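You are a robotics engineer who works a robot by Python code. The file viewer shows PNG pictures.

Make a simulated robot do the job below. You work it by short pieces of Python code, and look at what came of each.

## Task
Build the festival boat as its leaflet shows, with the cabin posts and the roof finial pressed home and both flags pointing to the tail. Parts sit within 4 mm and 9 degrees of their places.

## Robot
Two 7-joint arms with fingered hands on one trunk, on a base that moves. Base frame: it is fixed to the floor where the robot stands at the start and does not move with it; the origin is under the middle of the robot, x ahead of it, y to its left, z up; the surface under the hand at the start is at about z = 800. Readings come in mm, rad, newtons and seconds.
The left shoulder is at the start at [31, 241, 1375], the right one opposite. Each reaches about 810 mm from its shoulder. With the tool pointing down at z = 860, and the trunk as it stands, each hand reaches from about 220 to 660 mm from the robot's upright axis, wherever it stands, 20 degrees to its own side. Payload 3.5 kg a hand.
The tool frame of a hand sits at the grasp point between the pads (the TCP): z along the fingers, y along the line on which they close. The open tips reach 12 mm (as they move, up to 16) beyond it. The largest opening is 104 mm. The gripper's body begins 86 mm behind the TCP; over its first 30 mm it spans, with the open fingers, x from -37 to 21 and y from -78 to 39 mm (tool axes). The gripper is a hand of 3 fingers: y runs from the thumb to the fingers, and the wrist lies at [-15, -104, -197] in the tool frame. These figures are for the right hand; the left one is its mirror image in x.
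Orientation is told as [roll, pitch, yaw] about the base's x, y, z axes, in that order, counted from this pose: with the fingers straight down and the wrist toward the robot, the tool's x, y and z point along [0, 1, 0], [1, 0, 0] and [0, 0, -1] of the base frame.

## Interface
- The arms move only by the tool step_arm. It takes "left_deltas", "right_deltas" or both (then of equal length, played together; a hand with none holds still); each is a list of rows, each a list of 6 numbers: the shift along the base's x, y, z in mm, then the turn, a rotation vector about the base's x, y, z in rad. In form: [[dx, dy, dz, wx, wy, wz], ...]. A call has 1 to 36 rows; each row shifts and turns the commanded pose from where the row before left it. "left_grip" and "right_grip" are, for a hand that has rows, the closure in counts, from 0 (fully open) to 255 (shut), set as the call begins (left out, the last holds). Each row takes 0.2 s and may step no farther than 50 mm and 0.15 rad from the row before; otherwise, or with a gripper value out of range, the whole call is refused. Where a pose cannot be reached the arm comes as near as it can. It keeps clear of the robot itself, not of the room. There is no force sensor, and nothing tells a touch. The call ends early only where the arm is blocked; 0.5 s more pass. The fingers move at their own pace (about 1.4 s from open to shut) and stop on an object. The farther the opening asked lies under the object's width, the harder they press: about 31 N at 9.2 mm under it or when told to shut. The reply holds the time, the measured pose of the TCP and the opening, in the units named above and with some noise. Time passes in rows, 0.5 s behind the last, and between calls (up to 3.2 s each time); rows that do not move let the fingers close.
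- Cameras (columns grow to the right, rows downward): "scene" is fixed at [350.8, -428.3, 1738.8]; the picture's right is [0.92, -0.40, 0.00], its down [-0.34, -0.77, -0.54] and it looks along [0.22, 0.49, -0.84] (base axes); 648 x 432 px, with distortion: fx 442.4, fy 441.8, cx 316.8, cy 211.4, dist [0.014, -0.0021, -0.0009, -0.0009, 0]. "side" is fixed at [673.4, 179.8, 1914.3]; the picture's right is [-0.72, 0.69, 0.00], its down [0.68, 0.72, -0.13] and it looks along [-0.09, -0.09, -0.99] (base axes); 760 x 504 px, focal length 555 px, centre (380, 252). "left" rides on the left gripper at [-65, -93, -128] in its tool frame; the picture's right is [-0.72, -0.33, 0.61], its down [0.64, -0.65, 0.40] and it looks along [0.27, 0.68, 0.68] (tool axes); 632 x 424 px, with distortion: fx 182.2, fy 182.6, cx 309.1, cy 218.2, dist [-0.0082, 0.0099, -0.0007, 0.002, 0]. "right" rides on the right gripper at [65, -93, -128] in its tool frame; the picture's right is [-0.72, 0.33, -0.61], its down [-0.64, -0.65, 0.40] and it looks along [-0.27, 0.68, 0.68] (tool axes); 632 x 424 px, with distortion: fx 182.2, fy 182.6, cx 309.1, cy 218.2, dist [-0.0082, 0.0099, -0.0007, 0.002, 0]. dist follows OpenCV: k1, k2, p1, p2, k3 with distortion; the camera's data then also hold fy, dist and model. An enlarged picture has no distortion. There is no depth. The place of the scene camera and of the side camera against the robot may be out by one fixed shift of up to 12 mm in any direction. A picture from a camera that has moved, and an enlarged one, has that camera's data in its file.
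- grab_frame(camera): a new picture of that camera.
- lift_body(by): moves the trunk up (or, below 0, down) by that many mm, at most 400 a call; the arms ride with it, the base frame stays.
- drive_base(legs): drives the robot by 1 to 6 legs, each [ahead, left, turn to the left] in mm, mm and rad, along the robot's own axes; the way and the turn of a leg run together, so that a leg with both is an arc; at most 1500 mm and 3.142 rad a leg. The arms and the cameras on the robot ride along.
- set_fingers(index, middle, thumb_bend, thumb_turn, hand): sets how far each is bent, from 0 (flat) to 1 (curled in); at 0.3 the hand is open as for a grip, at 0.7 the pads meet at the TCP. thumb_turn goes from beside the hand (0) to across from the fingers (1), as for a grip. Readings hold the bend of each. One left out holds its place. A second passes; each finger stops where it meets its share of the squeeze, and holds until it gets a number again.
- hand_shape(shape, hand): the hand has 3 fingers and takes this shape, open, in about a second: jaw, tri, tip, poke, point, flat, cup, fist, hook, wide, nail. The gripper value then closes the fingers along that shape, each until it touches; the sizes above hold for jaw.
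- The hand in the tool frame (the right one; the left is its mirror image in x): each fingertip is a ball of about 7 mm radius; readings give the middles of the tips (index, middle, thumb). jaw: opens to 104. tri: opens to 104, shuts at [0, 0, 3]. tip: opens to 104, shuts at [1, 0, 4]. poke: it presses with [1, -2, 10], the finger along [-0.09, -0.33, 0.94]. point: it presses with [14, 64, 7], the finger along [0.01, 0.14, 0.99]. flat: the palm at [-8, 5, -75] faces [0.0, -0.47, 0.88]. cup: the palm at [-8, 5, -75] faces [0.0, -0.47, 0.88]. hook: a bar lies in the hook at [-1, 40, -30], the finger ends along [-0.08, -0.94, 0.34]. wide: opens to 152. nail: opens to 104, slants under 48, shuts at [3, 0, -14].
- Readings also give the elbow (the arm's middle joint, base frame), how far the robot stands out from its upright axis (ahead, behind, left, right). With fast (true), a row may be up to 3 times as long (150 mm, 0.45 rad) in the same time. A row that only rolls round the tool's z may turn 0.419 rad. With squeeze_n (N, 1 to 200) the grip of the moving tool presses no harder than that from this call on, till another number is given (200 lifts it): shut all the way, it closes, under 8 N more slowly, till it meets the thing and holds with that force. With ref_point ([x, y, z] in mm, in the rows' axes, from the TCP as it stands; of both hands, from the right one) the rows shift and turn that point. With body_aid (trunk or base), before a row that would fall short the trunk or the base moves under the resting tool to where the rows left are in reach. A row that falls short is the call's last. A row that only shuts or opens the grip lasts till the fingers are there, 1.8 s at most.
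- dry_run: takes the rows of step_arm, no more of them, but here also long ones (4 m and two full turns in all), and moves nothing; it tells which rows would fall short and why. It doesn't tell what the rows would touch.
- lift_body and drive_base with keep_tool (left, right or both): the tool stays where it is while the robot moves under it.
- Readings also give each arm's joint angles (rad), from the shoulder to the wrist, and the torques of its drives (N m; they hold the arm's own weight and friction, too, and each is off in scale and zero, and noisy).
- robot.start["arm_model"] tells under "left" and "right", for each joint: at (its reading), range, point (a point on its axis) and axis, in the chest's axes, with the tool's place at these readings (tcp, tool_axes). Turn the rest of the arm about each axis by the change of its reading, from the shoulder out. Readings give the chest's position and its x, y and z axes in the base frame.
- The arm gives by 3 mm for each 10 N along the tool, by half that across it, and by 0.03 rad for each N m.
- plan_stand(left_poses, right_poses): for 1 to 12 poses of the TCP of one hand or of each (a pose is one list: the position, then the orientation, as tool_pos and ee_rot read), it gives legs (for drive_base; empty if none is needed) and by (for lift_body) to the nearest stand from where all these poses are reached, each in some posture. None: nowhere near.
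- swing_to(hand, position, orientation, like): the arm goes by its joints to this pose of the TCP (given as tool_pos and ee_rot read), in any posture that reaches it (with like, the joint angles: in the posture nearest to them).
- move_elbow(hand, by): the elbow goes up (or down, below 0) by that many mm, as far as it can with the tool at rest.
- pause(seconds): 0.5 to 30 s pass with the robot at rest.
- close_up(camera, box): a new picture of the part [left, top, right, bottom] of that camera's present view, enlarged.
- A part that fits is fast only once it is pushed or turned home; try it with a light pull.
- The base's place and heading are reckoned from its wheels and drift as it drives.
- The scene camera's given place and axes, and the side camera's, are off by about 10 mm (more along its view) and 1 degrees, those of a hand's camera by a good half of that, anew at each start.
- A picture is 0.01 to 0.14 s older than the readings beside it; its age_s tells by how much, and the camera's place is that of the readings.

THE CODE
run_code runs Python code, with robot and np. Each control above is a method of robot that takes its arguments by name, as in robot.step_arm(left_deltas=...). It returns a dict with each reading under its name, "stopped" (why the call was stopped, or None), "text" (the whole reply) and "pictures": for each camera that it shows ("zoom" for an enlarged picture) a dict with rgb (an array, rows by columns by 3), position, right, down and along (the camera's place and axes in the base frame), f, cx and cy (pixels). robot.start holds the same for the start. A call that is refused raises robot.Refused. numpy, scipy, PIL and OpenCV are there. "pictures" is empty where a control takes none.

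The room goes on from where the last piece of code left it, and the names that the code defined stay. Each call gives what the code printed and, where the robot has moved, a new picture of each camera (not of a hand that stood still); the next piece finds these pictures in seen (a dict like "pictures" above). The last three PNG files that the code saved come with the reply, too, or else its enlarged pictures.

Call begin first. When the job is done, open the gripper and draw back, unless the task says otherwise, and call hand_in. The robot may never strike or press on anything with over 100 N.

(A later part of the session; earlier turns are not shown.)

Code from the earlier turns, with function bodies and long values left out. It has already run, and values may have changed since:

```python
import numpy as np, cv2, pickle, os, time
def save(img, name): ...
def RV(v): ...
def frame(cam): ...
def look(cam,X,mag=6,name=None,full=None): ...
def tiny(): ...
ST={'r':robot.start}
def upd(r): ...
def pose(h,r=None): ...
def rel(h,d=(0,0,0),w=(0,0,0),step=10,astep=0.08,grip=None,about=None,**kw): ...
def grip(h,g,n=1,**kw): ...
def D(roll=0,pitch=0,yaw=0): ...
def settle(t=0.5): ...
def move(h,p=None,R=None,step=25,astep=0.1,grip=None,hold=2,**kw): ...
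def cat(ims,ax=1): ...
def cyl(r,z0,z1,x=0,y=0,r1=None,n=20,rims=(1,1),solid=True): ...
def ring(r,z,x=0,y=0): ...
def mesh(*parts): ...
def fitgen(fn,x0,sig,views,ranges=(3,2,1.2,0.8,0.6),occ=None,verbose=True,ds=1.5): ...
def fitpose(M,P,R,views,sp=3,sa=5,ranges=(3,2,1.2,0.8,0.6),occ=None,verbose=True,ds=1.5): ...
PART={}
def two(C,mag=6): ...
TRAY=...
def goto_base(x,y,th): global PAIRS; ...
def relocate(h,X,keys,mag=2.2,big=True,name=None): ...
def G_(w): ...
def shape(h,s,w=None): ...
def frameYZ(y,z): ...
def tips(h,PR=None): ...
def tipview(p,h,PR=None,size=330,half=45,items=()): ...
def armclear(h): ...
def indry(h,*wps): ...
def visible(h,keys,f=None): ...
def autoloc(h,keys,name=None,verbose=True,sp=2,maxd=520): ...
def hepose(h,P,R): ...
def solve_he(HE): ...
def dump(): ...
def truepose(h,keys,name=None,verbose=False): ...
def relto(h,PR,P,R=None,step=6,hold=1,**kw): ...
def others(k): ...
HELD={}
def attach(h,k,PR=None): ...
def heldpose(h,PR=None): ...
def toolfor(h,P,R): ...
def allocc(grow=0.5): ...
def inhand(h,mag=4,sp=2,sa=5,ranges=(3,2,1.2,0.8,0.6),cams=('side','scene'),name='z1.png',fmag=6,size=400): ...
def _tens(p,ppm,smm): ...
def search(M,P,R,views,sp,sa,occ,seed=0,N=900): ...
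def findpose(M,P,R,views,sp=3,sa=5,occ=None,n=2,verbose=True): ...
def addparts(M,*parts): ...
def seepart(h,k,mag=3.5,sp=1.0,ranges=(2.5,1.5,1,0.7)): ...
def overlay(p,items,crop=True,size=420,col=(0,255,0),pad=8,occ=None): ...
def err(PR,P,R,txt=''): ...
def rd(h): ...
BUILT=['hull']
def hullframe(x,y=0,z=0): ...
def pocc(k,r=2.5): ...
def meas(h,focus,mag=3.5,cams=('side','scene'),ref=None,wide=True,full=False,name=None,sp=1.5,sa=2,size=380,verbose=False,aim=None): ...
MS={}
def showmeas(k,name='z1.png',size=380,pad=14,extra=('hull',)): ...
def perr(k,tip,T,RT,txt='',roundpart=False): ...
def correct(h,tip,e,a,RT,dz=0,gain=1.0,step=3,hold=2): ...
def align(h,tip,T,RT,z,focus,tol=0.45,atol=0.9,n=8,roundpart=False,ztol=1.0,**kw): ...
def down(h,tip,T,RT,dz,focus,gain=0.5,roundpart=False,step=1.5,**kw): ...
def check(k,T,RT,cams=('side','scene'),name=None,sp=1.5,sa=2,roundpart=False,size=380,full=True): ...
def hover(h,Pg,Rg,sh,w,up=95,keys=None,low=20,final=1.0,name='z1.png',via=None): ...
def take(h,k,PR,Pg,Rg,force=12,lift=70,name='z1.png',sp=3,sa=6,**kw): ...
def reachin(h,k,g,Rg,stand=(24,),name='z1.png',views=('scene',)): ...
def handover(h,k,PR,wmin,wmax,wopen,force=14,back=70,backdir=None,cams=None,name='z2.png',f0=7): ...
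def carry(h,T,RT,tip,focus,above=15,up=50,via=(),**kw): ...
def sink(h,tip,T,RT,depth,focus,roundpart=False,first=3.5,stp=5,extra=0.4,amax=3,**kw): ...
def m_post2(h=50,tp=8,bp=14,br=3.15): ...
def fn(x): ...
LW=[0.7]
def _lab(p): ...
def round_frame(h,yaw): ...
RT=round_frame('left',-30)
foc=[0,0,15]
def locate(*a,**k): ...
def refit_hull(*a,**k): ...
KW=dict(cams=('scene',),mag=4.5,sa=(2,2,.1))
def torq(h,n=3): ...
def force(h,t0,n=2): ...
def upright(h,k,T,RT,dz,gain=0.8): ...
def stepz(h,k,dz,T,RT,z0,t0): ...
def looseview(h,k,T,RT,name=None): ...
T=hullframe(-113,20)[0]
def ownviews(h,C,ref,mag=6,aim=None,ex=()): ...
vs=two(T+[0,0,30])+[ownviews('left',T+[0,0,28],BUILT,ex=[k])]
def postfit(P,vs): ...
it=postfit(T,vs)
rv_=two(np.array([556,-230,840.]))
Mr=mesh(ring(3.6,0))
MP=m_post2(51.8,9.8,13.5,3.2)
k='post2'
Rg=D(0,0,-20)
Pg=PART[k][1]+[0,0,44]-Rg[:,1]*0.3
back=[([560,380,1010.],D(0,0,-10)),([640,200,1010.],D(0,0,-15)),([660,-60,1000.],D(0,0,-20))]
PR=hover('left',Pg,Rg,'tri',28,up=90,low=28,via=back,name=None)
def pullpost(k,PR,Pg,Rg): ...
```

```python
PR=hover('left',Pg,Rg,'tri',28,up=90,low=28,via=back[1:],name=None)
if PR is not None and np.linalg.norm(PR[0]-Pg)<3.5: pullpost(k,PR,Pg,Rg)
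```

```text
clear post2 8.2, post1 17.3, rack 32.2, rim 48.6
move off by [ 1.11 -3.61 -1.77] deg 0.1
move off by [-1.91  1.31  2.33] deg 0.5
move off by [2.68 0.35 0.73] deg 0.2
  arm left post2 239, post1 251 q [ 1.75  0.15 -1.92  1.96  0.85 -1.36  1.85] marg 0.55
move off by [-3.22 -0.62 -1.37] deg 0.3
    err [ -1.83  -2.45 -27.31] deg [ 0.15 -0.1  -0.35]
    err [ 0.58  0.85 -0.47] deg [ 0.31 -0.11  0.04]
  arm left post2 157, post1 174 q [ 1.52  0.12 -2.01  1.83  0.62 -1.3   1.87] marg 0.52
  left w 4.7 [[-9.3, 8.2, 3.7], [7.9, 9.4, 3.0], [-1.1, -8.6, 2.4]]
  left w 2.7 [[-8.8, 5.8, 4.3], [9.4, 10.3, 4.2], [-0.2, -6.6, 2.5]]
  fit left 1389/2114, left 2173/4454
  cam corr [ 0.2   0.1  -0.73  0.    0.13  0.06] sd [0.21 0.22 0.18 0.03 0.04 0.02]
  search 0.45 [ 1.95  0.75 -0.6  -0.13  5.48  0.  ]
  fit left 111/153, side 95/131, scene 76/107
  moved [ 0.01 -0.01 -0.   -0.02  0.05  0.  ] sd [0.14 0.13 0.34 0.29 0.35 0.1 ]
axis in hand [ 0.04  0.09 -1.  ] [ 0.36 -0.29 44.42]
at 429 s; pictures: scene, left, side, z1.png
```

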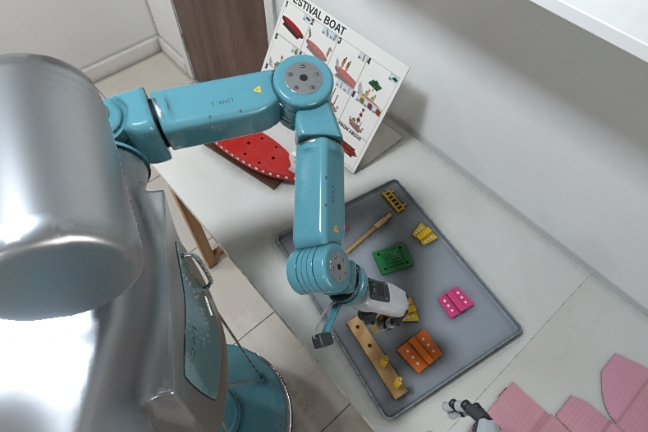

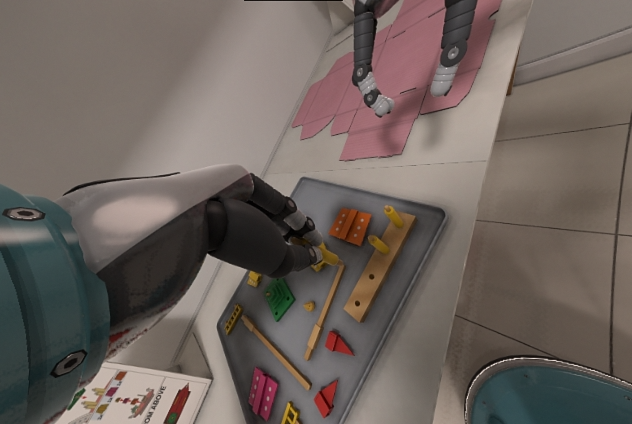

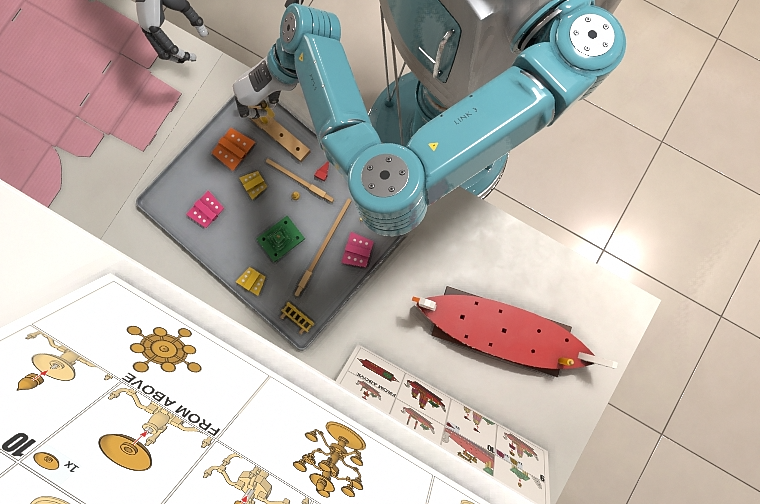

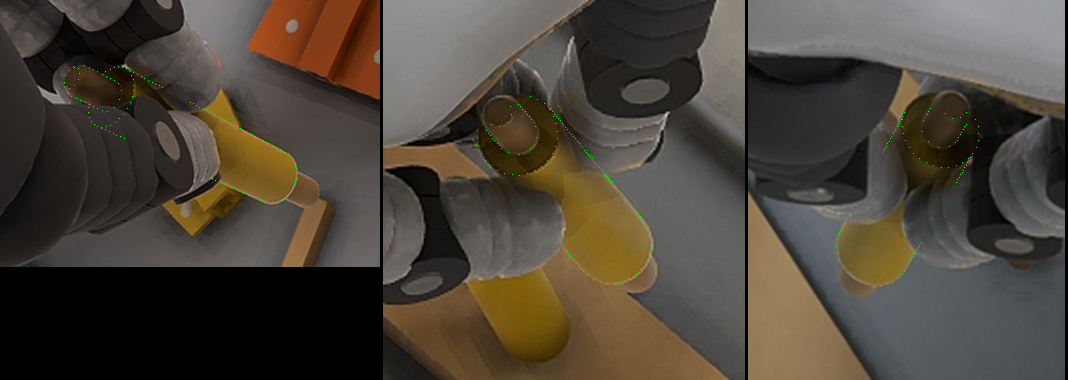

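```python
src=r'''
def postin(k,xy,yaw):
    global T,RT
    T=hullframe(*xy)[0]; RT=round_frame('left',yaw); tip=[0,0,-13.5]
    via=[([660,-60,1005.],D(0,0,-20)),([640,220,1015.],D(0,0,-15)),([540,380,1015.],D(0,0,-20))]
    if not carry('left',T,RT,tip,foc,up=75,via=via): return False
    refit_hull(sp=1.5); T=hullframe(*xy)[0]; meas('left',foc,**KW)
    ok=align('left',tip,T,RT,2.0,foc,roundpart=True,tol=0.55,**KW) and sink('left',tip,T,RT,13.5,foc,roundpart=True,stp=4,**KW)
    showmeas(k); return ok
def pressout(h,k,T,RT,steps=(-2,-2,-1.5),wopen=28,pull=7):
    t0=torq(h); z0=MS['PR'][0][2]
    for dz in steps:
        upright(h,k,T,RT,dz); meas(h,foc,**KW); perr(k,[0,0,0],T,RT,'tool dz %.1f'%(MS['PR'][0][2]-z0),True); print('     F',force(h,t0))
    rel(h,[0,0,-sum(steps)-0.5],step=1.5); grip(h,255,n=3,squeeze_n=2.5); settle(); z1=pose(h)[0][2]; e0=looseview(h,k,T,RT)
    rel(h,[0,0,pull],step=1); settle(); e=looseview(h,k,T,RT,'z2.png'); print('  PULL: hand up %.1f, part up %.1f'%(pose(h)[0][2]-z1,e[2]-e0[2]))
    return e[2]-e0[2]<2
def letgo(h,k,w=28,up=(25,50)):
    grip(h,G_(w)); HELD.pop(h,None); rel(h,[0,0,up[0]],step=6); rel(h,[0,0,up[1]],step=12); settle(); refit_hull(sp=2)
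'''
open('tb28.py','w').write(src); exec(src)
foc=[0,0,15]
ok=postin(k,(-113,-20),-38); print(ok)
```

```text
tool [433.43 448.17 922.89] [  2.08  -5.15 -38.09]
  clear post3 13.9, hullbody 33.5, tail 34.4, table 83.6
  arm left tail 165, post3 193 q [ 2.19  2.42 -1.96  1.57  1.89 -1.3  -1.35] marg 0.15
  fit left 158/252, left 404/745
  cam corr [ 0.01  0.05 -0.05 -0.03 -0.    0.07] sd [0.3  0.32 0.42 0.07 0.08 0.04]
  search 0.41 [ 1.83 -0.83  0.01  2.88  5.93 -0.67]
  fit left 92/159, side 31/52, scene 59/112
  moved [-0.03  0.    0.05  0.02 -0.1   0.18] sd [0.17 0.16 0.36 0.55 0.47 3.75]
  hull moved [-0.   -0.05  0.  ] deg 0.01
  0 tip [-1.71  0.15 13.74] deg [ 0.74  6.4  -0.  ] | slip [ 0.09  0.03 -0.28] [-0.04  0.26 -0.01]
  1 tip [-0.04 -0.56  5.99] deg [-0.19  0.12  0.  ] | slip [-0.98 -0.5   0.67] [-0.55 -0.17 -0.  ]
  2 tip [-0.42 -1.96  1.76] deg [-1.69 -1.17  0.  ] | slip [ 0.97 -1.75 -0.06] [-1.33 -1.28 -0.01]
  3 tip [0.39 0.69 2.3 ] deg [ 0.73  0.49 -0.  ] | slip [ 0.07  0.61 -0.27] [ 0.59  0.49 -0.  ]
  4 tip [-0.38 -0.13  2.07] deg [ 0.39  0.78 -0.  ] | slip [-0.8  -0.83 -0.07] [-0.31  0.31 -0.01]
  start tip [-0.38 -0.13  2.07] deg [ 0.39  0.78 -0.  ] | slip [-0.8  -0.83 -0.07] [-0.31  0.31 -0.01]
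  down 4.4 of 4.1 tip [-0.12  0.45 -2.29] deg [ 0.65  0.64 -0.  ] | slip [ 0.81  0.16 -0.17] [ 0.19 -0.12  0.  ]
  down 4.7 of 4.0 tip [ 0.45 -0.48 -6.94] deg [ 0.68  1.33 -0.  ] | slip [-1.18 -0.29  0.27] [ 0.02  0.69 -0.01]
  down 3.1 of 4.0 tip [ -0.79  -0.11 -10.07] deg [ 0.39  0.89 -0.  ] | slip [ 0.67 -0.1  -0.35] [-0.22 -0.4  -0.  ]
  down 3.3 of 3.8 tip [ -0.31   0.02 -13.38] deg [ 0.55  0.61 -0.  ] | slip [0.68 0.97 0.24] [ 0.24 -0.3   0.01]
True
at 449 s; pictures: scene, left, side, z2.png, z1.png
```

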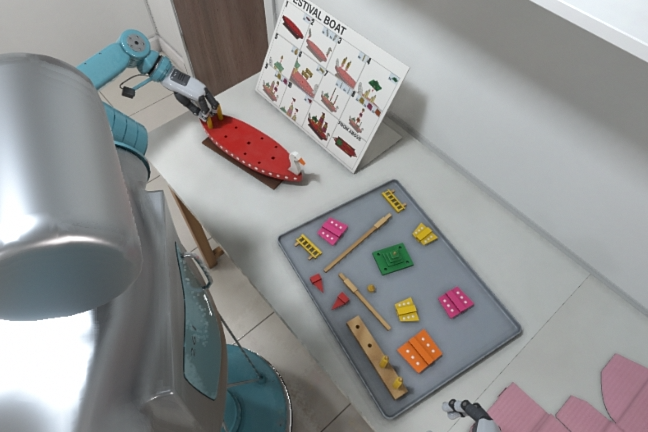

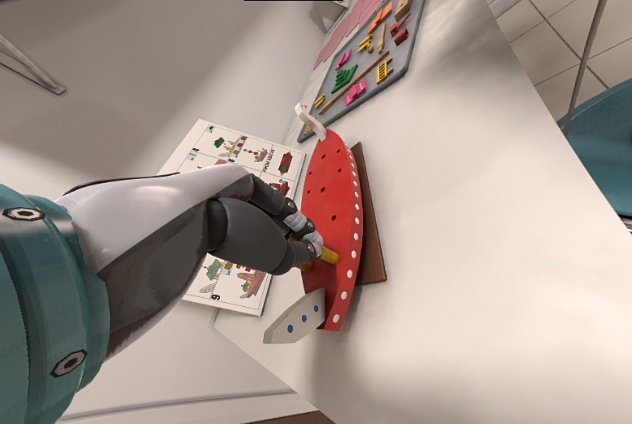

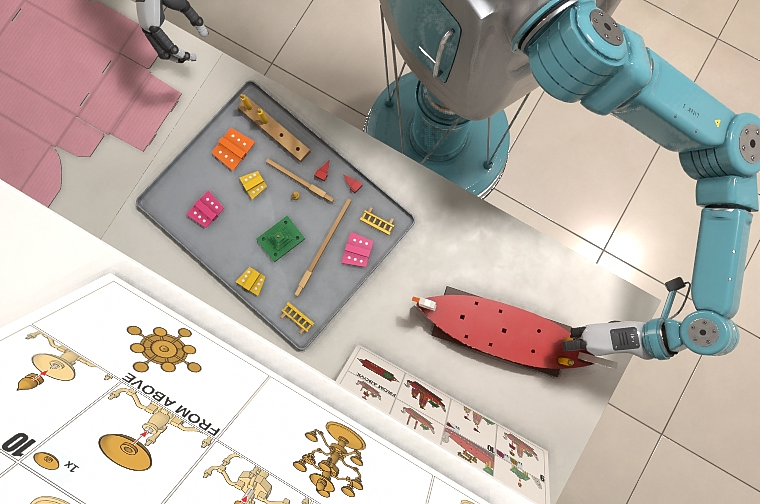

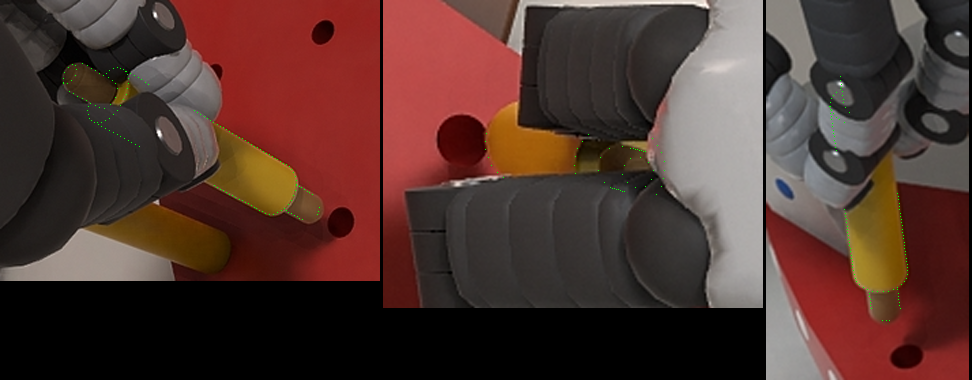

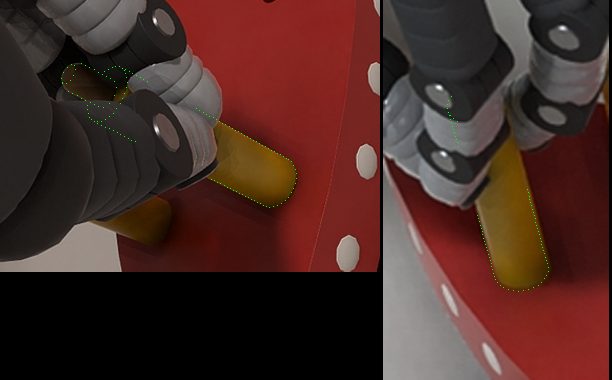

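```python
rd('left')
if pressout('left',k,T,RT,steps=(-2,-2,-2)):
    letgo('left',k); T=hullframe(-113,-20)[0]; looseview('left',k,T,RT,'z1.png')
```

```text
left w 2.0 [[-7.8, 2.9, 2.5], [10.3, 11.3, 5.9], [-2.3, -3.3, 1.8]]
  tool dz -0.2 tip [-0.19  0.16  0.03] deg [ 0.18  0.41 -0.  ] | slip [ 0.19 -0.03  0.15] [-0.36 -0.12 -0.  ]
     F [ 2.07  0.57 -4.01]
  tool dz -1.2 tip [ 0.6  -0.35 -0.1 ] deg [-0.04  0.35  0.  ] | slip [-0.48 -0.37  0.8 ] [-0.32  0.07 -0.  ]
     F [ 1.55  0.81 -7.86]
  tool dz -1.1 tip [ 0.35  0.65 -0.14] deg [-0.    0.36  0.  ] | slip [ 0.51  0.23 -0.12] [ 0.01  0.12 -0.  ]
     F [  0.96  -0.81 -10.01]
  fit scene 40/79, left 84/139, side 29/54
  moved [-0.04  0.01  0.08 -0.02 -0.13 -0.  ] sd [0.22 0.15 0.36 0.37 0.55 0.1 ]
  post2 origin tip [0.08 0.26 0.17] deg [-0.14  0.24  0.  ] | slip
  fit scene 42/84, left 82/139, side 31/53
  moved [-0.14 -0.01  0.14  0.02 -0.28 -0.  ] sd [0.21 0.15 0.32 0.37 0.54 0.1 ]
  post2 origin tip [ 0.42 -0.16  3.02] deg [ 0.67 -0.05  0.  ] | slip
  PULL: hand up 4.7, part up 2.9
at 459 s; pictures: scene, left, side, z2.png
```

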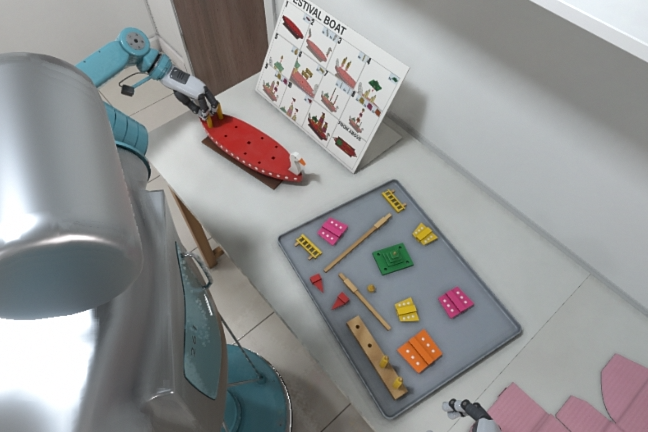

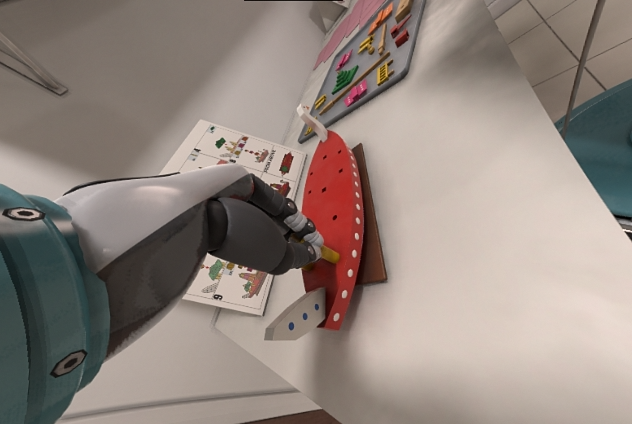

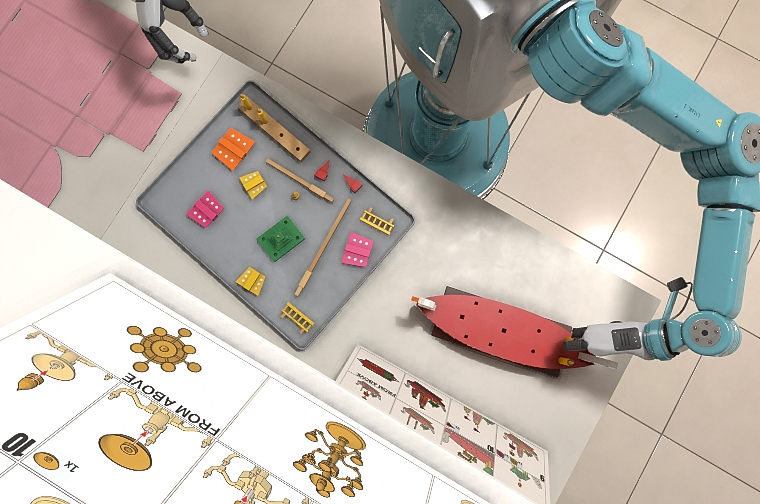

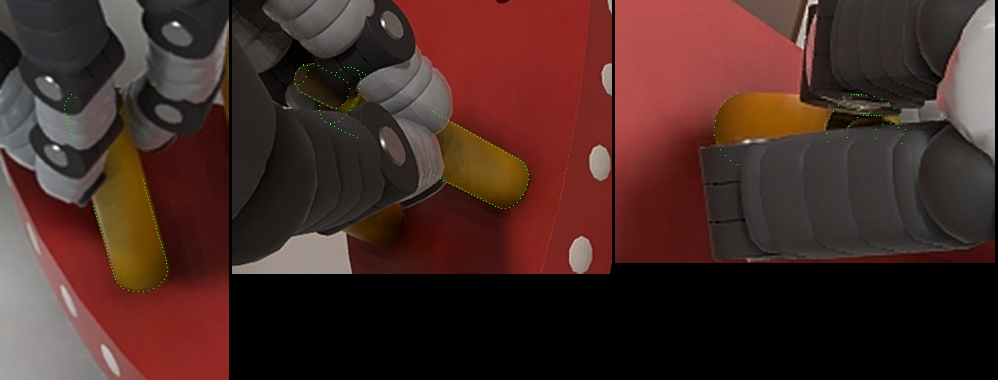

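```python
oc=allocc(1)
for kk in ['post3','tail','head']:
    M,P,R=PART[kk]; LW[0]=0.25 if 'post' in kk else 0.7
    P2,R2=findpose(M,P,R,two(P+[0,0,25]),(1,1,3),(1,1,.3),oc+pocc(k),verbose=False); print(kk,hullframe(0)[1].T@(P2-P))
M,P,R=PART['hull']; P2,R2=fitpose(M,P,R,two(P,3.2),2,1,(3,2,1,0.6),oc+pocc(k)+pocc('post3')+pocc('tail')+pocc('head'),ds=1); print('deck at the hole',P2+R2@[-113,-20,0]-T)
LW[0]=0.25; tiny()
```

```text
post3 [0.58 0.3  3.02]
tail [ 0.03  0.08 -0.51]
head [ 0.65 -0.03  0.02]
  fit side 182/185, scene 146/184
  moved [ 0.37 -0.43  1.71  0.2   0.19 -0.04] sd [0.18 0.16 0.49 0.32 0.42 0.13]
deck at the hole [ 0.41 -0.39  2.09]
at 459 s; pictures: t.png
```

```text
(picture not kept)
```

```python
rel('left',[0,0,-7],step=1); settle(); letgo('left',k); T=hullframe(-113,-20)[0]; RT=hullframe(0)[1]; PART[k]=[MP,T,RT]; looseview('left',k,T,RT,'z1.png'); BUILT.append(k); dump()
LW[0]=0.7; check('head',*hullframe(155)); LW[0]=0.25
```

```text
hull moved [-0.12  0.18  0.  ] deg -0.07
  fit scene 128/175, left 155/175, side 97/139
  moved [ 0.01  0.01  0.07 -0.    0.09 -0.  ] sd [0.12 0.11 0.33 0.28 0.32 0.1 ]
  post2 origin tip [-0.21  0.04 -0.1 ] deg [-0.12  0.12  0.  ] | slip
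  fit side 250/402, scene 297/449
  moved [-0.01  0.02 -0.   -0.02 -0.01 -0.04] sd [0.09 0.15 0.26 0.22 0.18 0.38]
  head origin tip [ 1.   -0.06  0.42] deg [-0.05  0.12 -0.78] | slip
at 466 s; pictures: scene, left, side, z1.png
```

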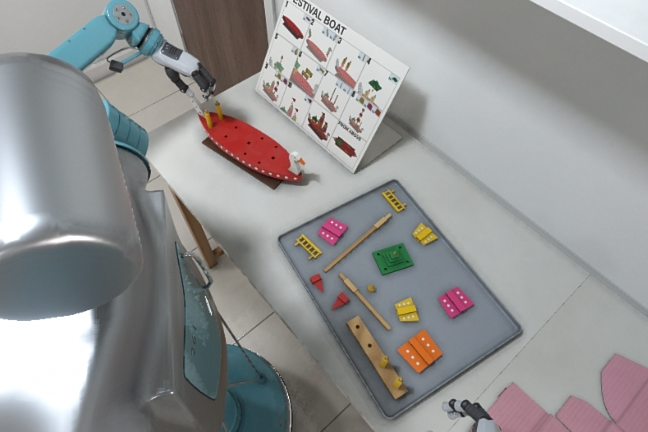

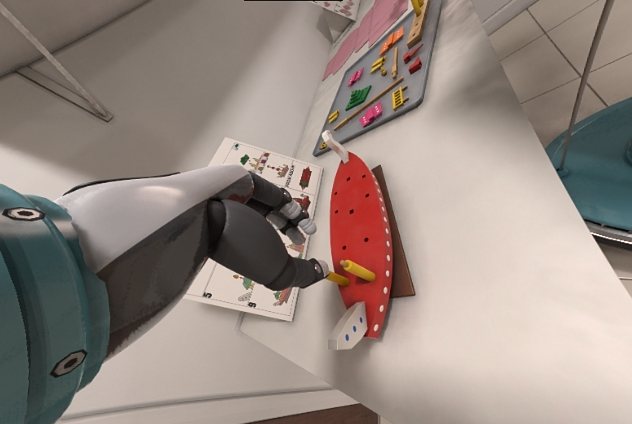

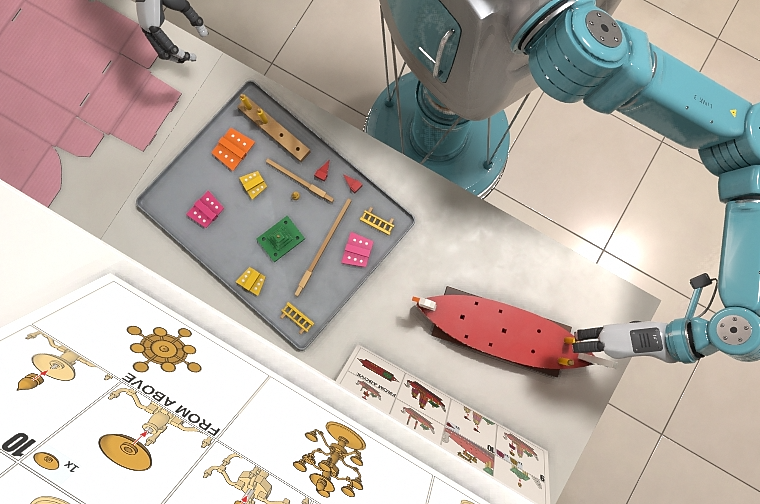

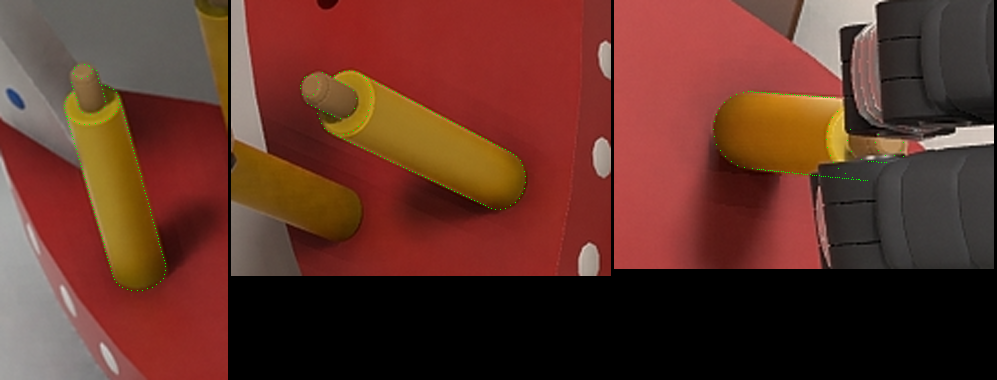

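```python
src=r'''
def pullpost(k,PR,Pg,Rg):
    if np.linalg.norm(PR[0]-Pg)>0.8: relto('left',PR,Pg)
    grip('left',255,n=3,squeeze_n=9); rd('left'); attach('left',k,(Pg,Rg)); TRAY.remove(k)
    rel('left',[0,0,20],step=2); rel('left',[0,0,90],step=12); settle(1); rd('left')
    meas('left',[0,0,20],ref=TRAY,aim=[600,-150,810],full=True,sp=2,sa=(6,6,.1),name='z3.png'); print('axis in hand',HELD['left'][2][:,2],HELD['left'][1])
def pressout(h,k,T,RT,steps=(-2,-2,-2),pull=5,refk='post2',sq=1.5):
    t0=torq(h); z0=MS['PR'][0][2]
    for dz in steps:
        upright(h,k,T,RT,dz); meas(h,foc,**KW); perr(k,[0,0,0],T,RT,'tool dz %.1f'%(MS['PR'][0][2]-z0),True); print('     F',force(h,t0))
    rel(h,[0,0,-sum(steps)-0.5],step=1.5); grip(h,255,n=3,squeeze_n=sq); settle(); z1=pose(h)[0][2]
    def both():
        oc=allocc(1); out=[]
        for kk,oth in((k,refk),(refk,k)):
            M,P,R=PART[kk]; out.append(findpose(M,P,R,two(P+[0,0,25]),(.5,.5,3),(.5,.5,.1),oc+pocc(oth),verbose=False)[0][2])
        return np.array(out)
    a=both(); rel(h,[0,0,pull],step=1); settle(); b=both(); print('  PULL: hand up %.1f, part and reference up'%(pose(h)[0][2]-z1),b-a,'F',force(h,t0))
    rel(h,[0,0,-pull],step=1); settle(); return (b-a)[0]-(b-a)[1]<1.2
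def fetchpost(k,yaw=-20):
    Rg=D(0,0,yaw); Pg=PART[k][1]+[0,0,44]-Rg[:,1]*0.3
    via=[([540,380,1015.],D(0,0,-20)),([640,200,1010.],D(0,0,-15)),([660,-60,1000.],D(0,0,-20))]
    PR=hover('left',Pg,Rg,'tri',28,up=90,low=28,via=via,name=None)
    if PR is None or np.linalg.norm(PR[0]-Pg)>3.5: return False
    pullpost(k,PR,Pg,Rg); return ST['r']['left_gripper_width']>1.5
'''
open('tb29.py','w').write(src); exec(src)
k='post1'
if fetchpost(k,-25): ok=postin(k,(-58,20),-15); print(ok)
```

```text
clear post1 8.2, post0 13.8, rack 32.2, O 48.3
move off by [1.48 1.51 1.78] deg 0.5
  arm left post1 242, post0 255 q [ 1.64  0.08 -1.79  1.81  0.82 -1.36  1.65] marg 0.48
    err [ -0.1    1.28 -26.72] deg [-0.12 -0.15 -0.01]
    err [-0.82 -0.78 -2.  ] deg [-0.01  0.3  -0.05]
  arm left post1 161, post0 179 q [ 1.47  0.03 -1.92  1.68  0.63 -1.27  1.71] marg 0.43
  left w 2.7 [[-9.0, 8.5, 3.9], [8.5, 6.5, 3.9], [0.3, -9.0, 2.8]]
  left w 2.5 [[-9.0, 8.5, 3.9], [8.0, 7.0, 3.8], [-1.4, -10.2, 3.2]]
  search 0.53 [-0.12 -0.25  0.05  0.91  2.03 -0.  ]
axis in hand [-0.    0.04 -1.  ] [-0.29 -0.68 43.84]
  tool [498.06 418.77 922.49] [ -0.06  -2.25 -15.  ]
  clear post3 27.7, post2 28.9, hullbody 33.1, tail 78.1
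move off by [ 0.71 -3.02  0.88] deg 0.3
move off by [ 0.18  1.57 -2.32] deg 0.6
  arm left post2 163, post3 172 q [ 1.94  2.3  -1.99  1.84  1.74 -0.82 -0.65] marg 0.26
  fit left 159/183, left 414/566
  cam corr [-0.24 -0.13 -0.38 -0.01  0.03  0.01] sd [0.26 0.34 0.31 0.08 0.08 0.05]
  search 0.63 [ 0.5   0.49 -1.21  0.06  2.37 -1.06]
  fit left 124/157, scene 113/166
  moved [ 0.01  0.02 -0.04  0.04 -0.01  0.03] sd [0.15 0.15 0.3  0.37 0.35 3.74]
  hull moved [ 0.03 -0.02  0.  ] deg 0.02
  0 tip [-0.9   0.77 15.6 ] deg [ 0.79  2.48 -0.  ] | slip [-0.01  0.02 -0.06] [-0.02 -0.01 -0.  ]
  1 tip [ 1.3  -1.56  2.23] deg [-1.39 -1.03  0.  ] | slip [-0.06 -0.81  0.08] [-1.09 -0.98 -0.  ]
  2 tip [-0.2   0.13  0.95] deg [-0.25 -0.08  0.  ] | slip [ 0.34 -0.06 -0.05] [-0.09 -0.15 -0.  ]
  3 tip [-0.62 -0.67  1.83] deg [-0.19 -0.11  0.  ] | slip [0.04 0.08 0.01] [0.05 0.05 0.  ]
  4 tip [ 0.43 -1.11  3.21] deg [-1.41 -0.86  0.  ] | slip [ 0.51 -0.92 -0.01] [-1.26 -0.74  0.  ]
  5 tip [-0.5  -0.07  2.13] deg [ 0.03  1.34 -0.  ] | slip [-0.78 -0.23 -0.04] [0.02 1.3  0.  ]
  6 tip [-1.27  0.16  2.06] deg [-0.02  0.46  0.  ] | slip [-0.32  0.04  0.15] [0.05 0.19 0.  ]
  7 tip [-0.53 -0.41  1.01] deg [ 0.06  0.5  -0.  ] | slip [ 0.25  0.07 -0.07] [0.04 0.06 0.  ]
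  start tip [-0.53 -0.41  1.01] deg [ 0.06  0.5  -0.  ] | slip [ 0.25  0.07 -0.07] [0.04 0.06 0.  ]
  down 3.0 of 3.0 tip [ 0.3   0.73 -2.01] deg [-0.03  0.29  0.  ] | slip [0.16 0.08 0.13] [-0.09 -0.14 -0.  ]
  down 4.0 of 4.0 tip [ 0.29  0.73 -6.05] deg [ 0.13  0.09 -0.  ] | slip [ 0.19  0.08 -0.06] [ 0.16 -0.36  0.  ]
  down 3.1 of 4.0 tip [ 0.33  0.64 -9.12] deg [ 0.01  0.16 -0.  ] | slip [-0.42 -0.06  0.41] [-0.02  0.08 -0.  ]
  down 3.5 of 4.0 tip [  0.14   0.15 -12.61] deg [ 0.49 -0.27  0.  ] | slip [ 0.57  0.27 -0.2 ] [ 0.38 -0.37  0.  ]
  down 0.5 of 1.3 tip [ -0.16  -0.14 -13.09] deg [ 1.04  0.57 -0.  ] | slip [-0.26  0.46 -0.11] [ 0.58  0.8  -0.01]
True
at 513 s; pictures: scene, left, side, z3.png, z2.png, z1.png
```

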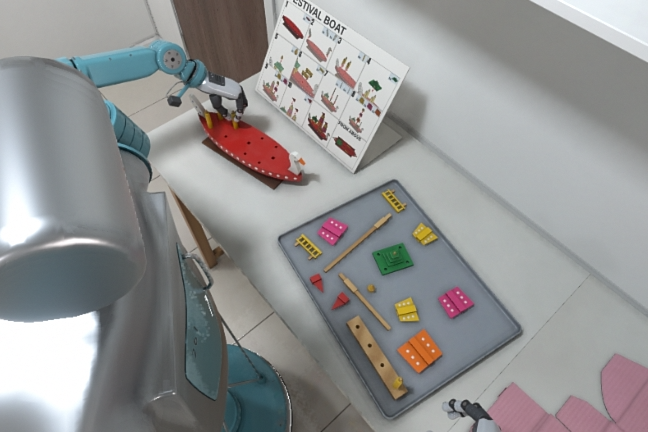

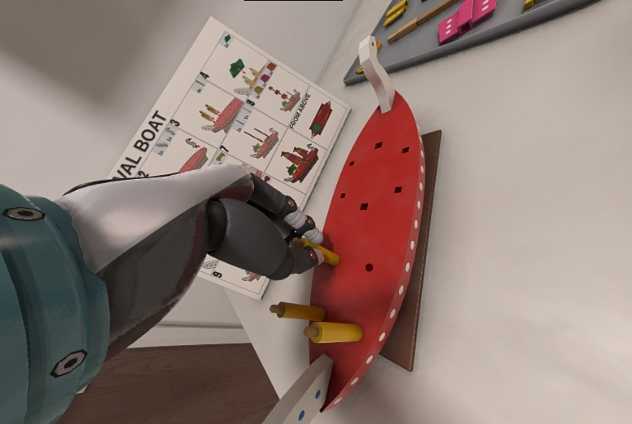

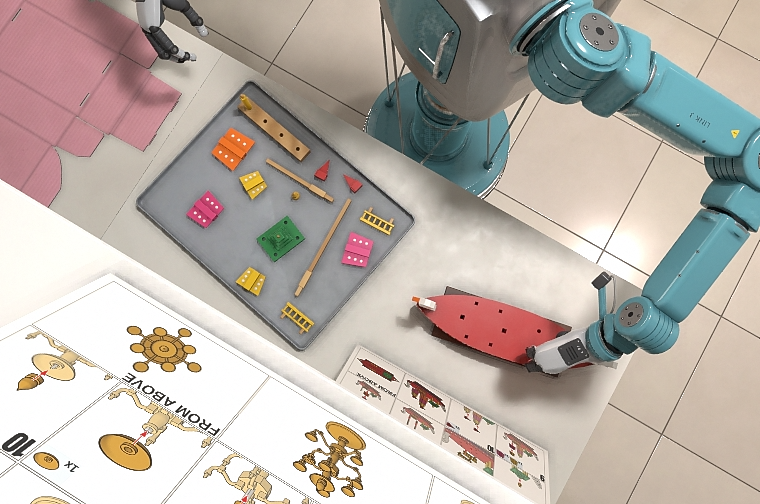

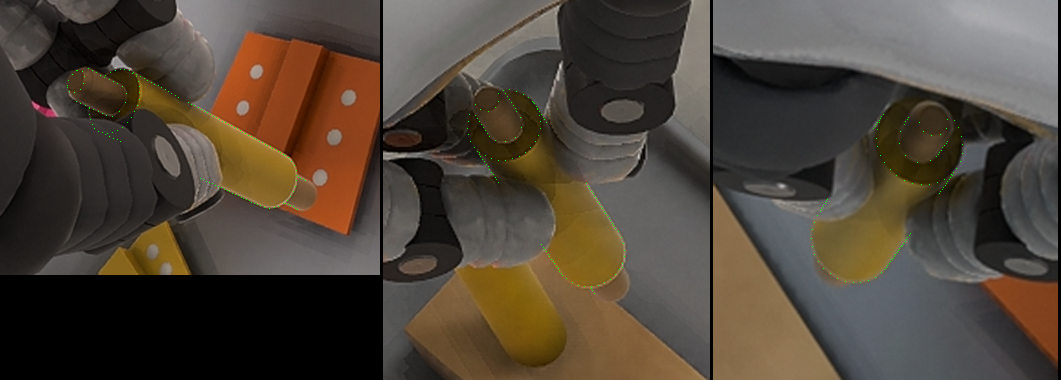

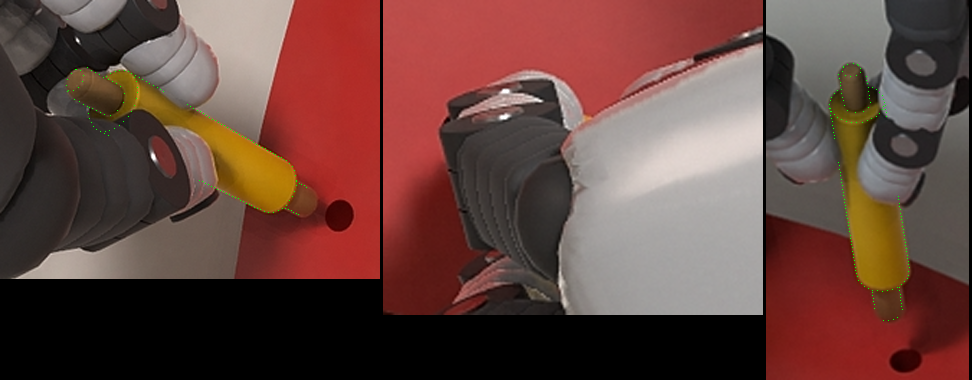

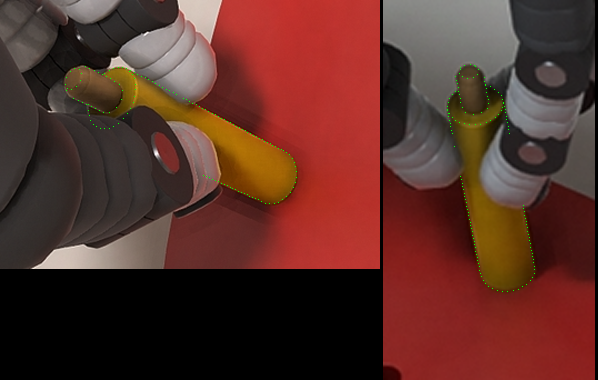

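```python
def finishpost(k,xy):
    global T,RT
    grip('left',255,n=2,squeeze_n=14); meas('left',foc,**KW)
    if pressout('left',k,T,RT,steps=(-2,-2.5,-2.5)):
        letgo('left',k); T,RT=hullframe(*xy); PART[k]=[MP,T,RT]; looseview('left',k,T,RT,'z1.png'); BUILT.append(k); dump(); return True
print(finishpost(k,(-58,20)))
```

```text
tool dz -0.6 tip [ 0.36  0.21 -0.18] deg [ 0.69  0.35 -0.  ] | slip [-0.14 -0.65  0.33] [-0.32  0.04 -0.  ]
     F [-1.63 -0.78 -2.14]
  tool dz -1.6 tip [ 0.28  0.21 -0.32] deg [ 0.34  0.27 -0.  ] | slip [-0.52 -0.05  0.8 ] [-0.2  -0.01 -0.  ]
     F [-0.61 -1.03 -8.23]
  tool dz -1.7 tip [ 0.39  0.22 -0.28] deg [ 0.44  0.08 -0.  ] | slip [-0.32 -0.17  0.21] [ 0.02  0.17 -0.  ]
     F [ -2.31  -2.86 -12.1 ]
  PULL: hand up 2.4, part and reference up [ 0.23 -0.04] F [-2.15  1.39  5.34]
  hull moved [-0.01 -0.05  0.  ] deg 0.01
  fit scene 154/178, left 155/173, side 62/64
  moved [ 0.    0.   -0.    0.03 -0.03  0.  ] sd [0.1  0.1  0.3  0.28 0.3  0.1 ]
  post1 origin tip [-0.02  0.18  0.27] deg [ 0.11 -0.1   0.  ] | slip
True
at 530 s; pictures: scene, left, side, z1.png
```

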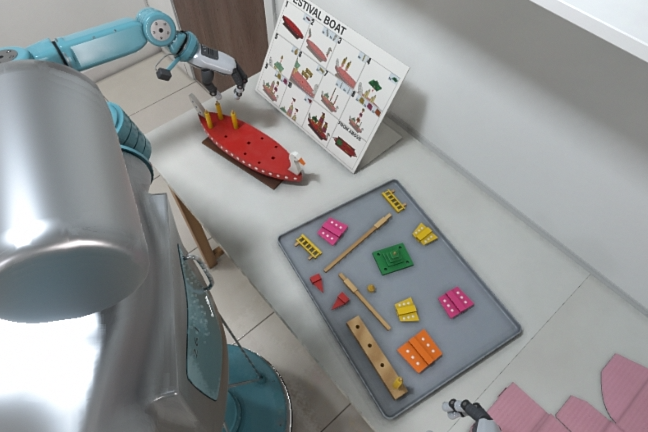

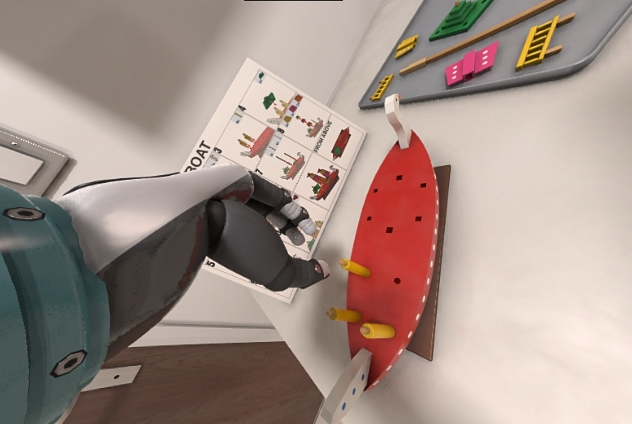

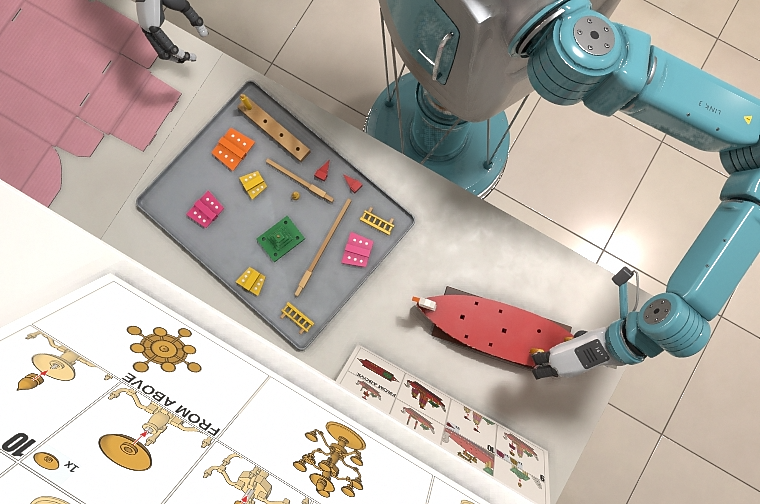

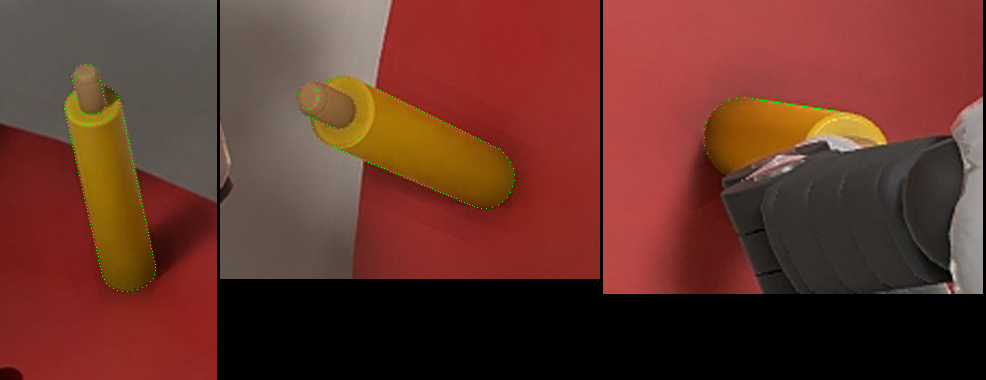

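```python
if indry('right',([480,-600,1020],D(0,0,0))): move('right',[480,-600,1020],D(0,0,0))
k='post0'
if fetchpost(k,-35): ok=postin(k,(-58,-20),-40); print(ok)
```

```text
move off by [-1.81  0.93 -2.02] deg 0.3
  clear post0 8.3, rack 32.2, rim 43.9, O 52.8
move off by [ 0.94  2.58 -0.52] deg 0.3
  arm left post0 242, head 277 q [ 1.57 -0.01 -1.72  1.64  0.81 -1.28  1.4 ] marg 0.40
    err [  1.45   1.01 -27.74] deg [ 0.12 -0.08  0.21]
    err [-0.46 -0.84 -0.62] deg [-0.13 -0.09  0.35]
  arm left post0 159, rack 199 q [ 1.39 -0.03 -1.83  1.5   0.63 -1.13  1.43] marg 0.37
  left w 5.1 [[-8.6, 10.4, 3.7], [8.8, 7.3, 3.3], [0.2, -7.5, 2.3]]
  left w 4.1 [[-9.0, 10.2, 4.4], [8.8, 7.3, 3.3], [0.2, -8.0, 3.0]]
  search 0.57 [ 0.71 -1.18  0.41  4.66  2.6  -0.01]
axis in hand [-0.04  0.08 -1.  ] [ 0.46 -0.57 43.33]
  tool [462.2  402.12 921.88] [ -2.34  -4.76 -39.9 ]
  clear post1 10.8, post2 15.4, hullbody 32.5, post3 41.3
move off by [-1.61 -1.01  1.95] deg 0.4
move off by [ 2.28  1.08 -1.04] deg 0.2
move off by [-3.22  1.   -0.04] deg 0.3
  arm left tail 159, post2 163 q [ 1.97  2.29 -2.    1.68  2.07 -1.13 -1.26] marg 0.27
  fit left 215/248, left 478/819
  cam corr [-0.74  0.02 -0.56  0.02  0.09 -0.04] sd [0.27 0.26 0.36 0.07 0.08 0.05]
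  search 0.63 [ 0.24 -0.59 -0.21 -3.21  0.7   2.01]
  fit left 123/157, side 7/24, scene 103/156
  moved [ 0.01  0.    0.01  0.04 -0.03 -0.18] sd [0.13 0.13 0.28 0.33 0.39 3.73]
  hull moved [-0.01 -0.    0.  ] deg -0.01
  0 tip [-2.78 -2.04 15.82] deg [-3.42  0.66  0.  ] | slip [ 0.09  0.03 -0.06] [ 0.03 -0.01 -0.  ]
  1 tip [ 1.75 -1.01  4.75] deg [-0.05 -0.26  0.  ] | slip [ 0.08 -0.1   0.06] [-0.15 -0.17  0.  ]
  2 tip [-0.4  -0.53  1.93] deg [-0.08 -0.35  0.  ] | slip [ 0.1  -0.   -0.08] [-0.02 -0.01 -0.  ]
  start tip [-0.4  -0.53  1.93] deg [-0.08 -0.35  0.  ] | slip [ 0.1  -0.   -0.08] [-0.02 -0.01 -0.  ]
  down 3.7 of 3.9 tip [-0.08  0.28 -1.76] deg [-0.2  -0.39  0.  ] | slip [ 0.06 -0.04 -0.02] [-0.05 -0.11 -0.  ]
  down 2.6 of 2.0 tip [ 0.08 -0.15 -4.34] deg [ 0.51 -0.32  0.  ] | slip [-0.31  0.54  0.2 ] [ 0.73  0.09 -0.01]
  down 3.3 of 4.0 tip [ 0.03 -0.06 -7.67] deg [ 0.45 -0.51  0.  ] | slip [ 0.08 -0.07 -0.04] [-0.07 -0.12  0.  ]
  down 4.0 of 4.0 tip [  0.2    0.05 -11.62] deg [ 0.1  -0.53  0.  ] | slip [-0.09 -0.2   0.15] [-0.34 -0.1   0.  ]
  down 1.6 of 2.3 tip [  0.27  -0.13 -13.24] deg [ 0.13 -0.6   0.  ] | slip [ 0.39 -0.05 -0.18] [-0.02 -0.04  0.  ]
True
at 575 s; pictures: scene, right, left, side, z3.png, z2.png, z1.png
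```

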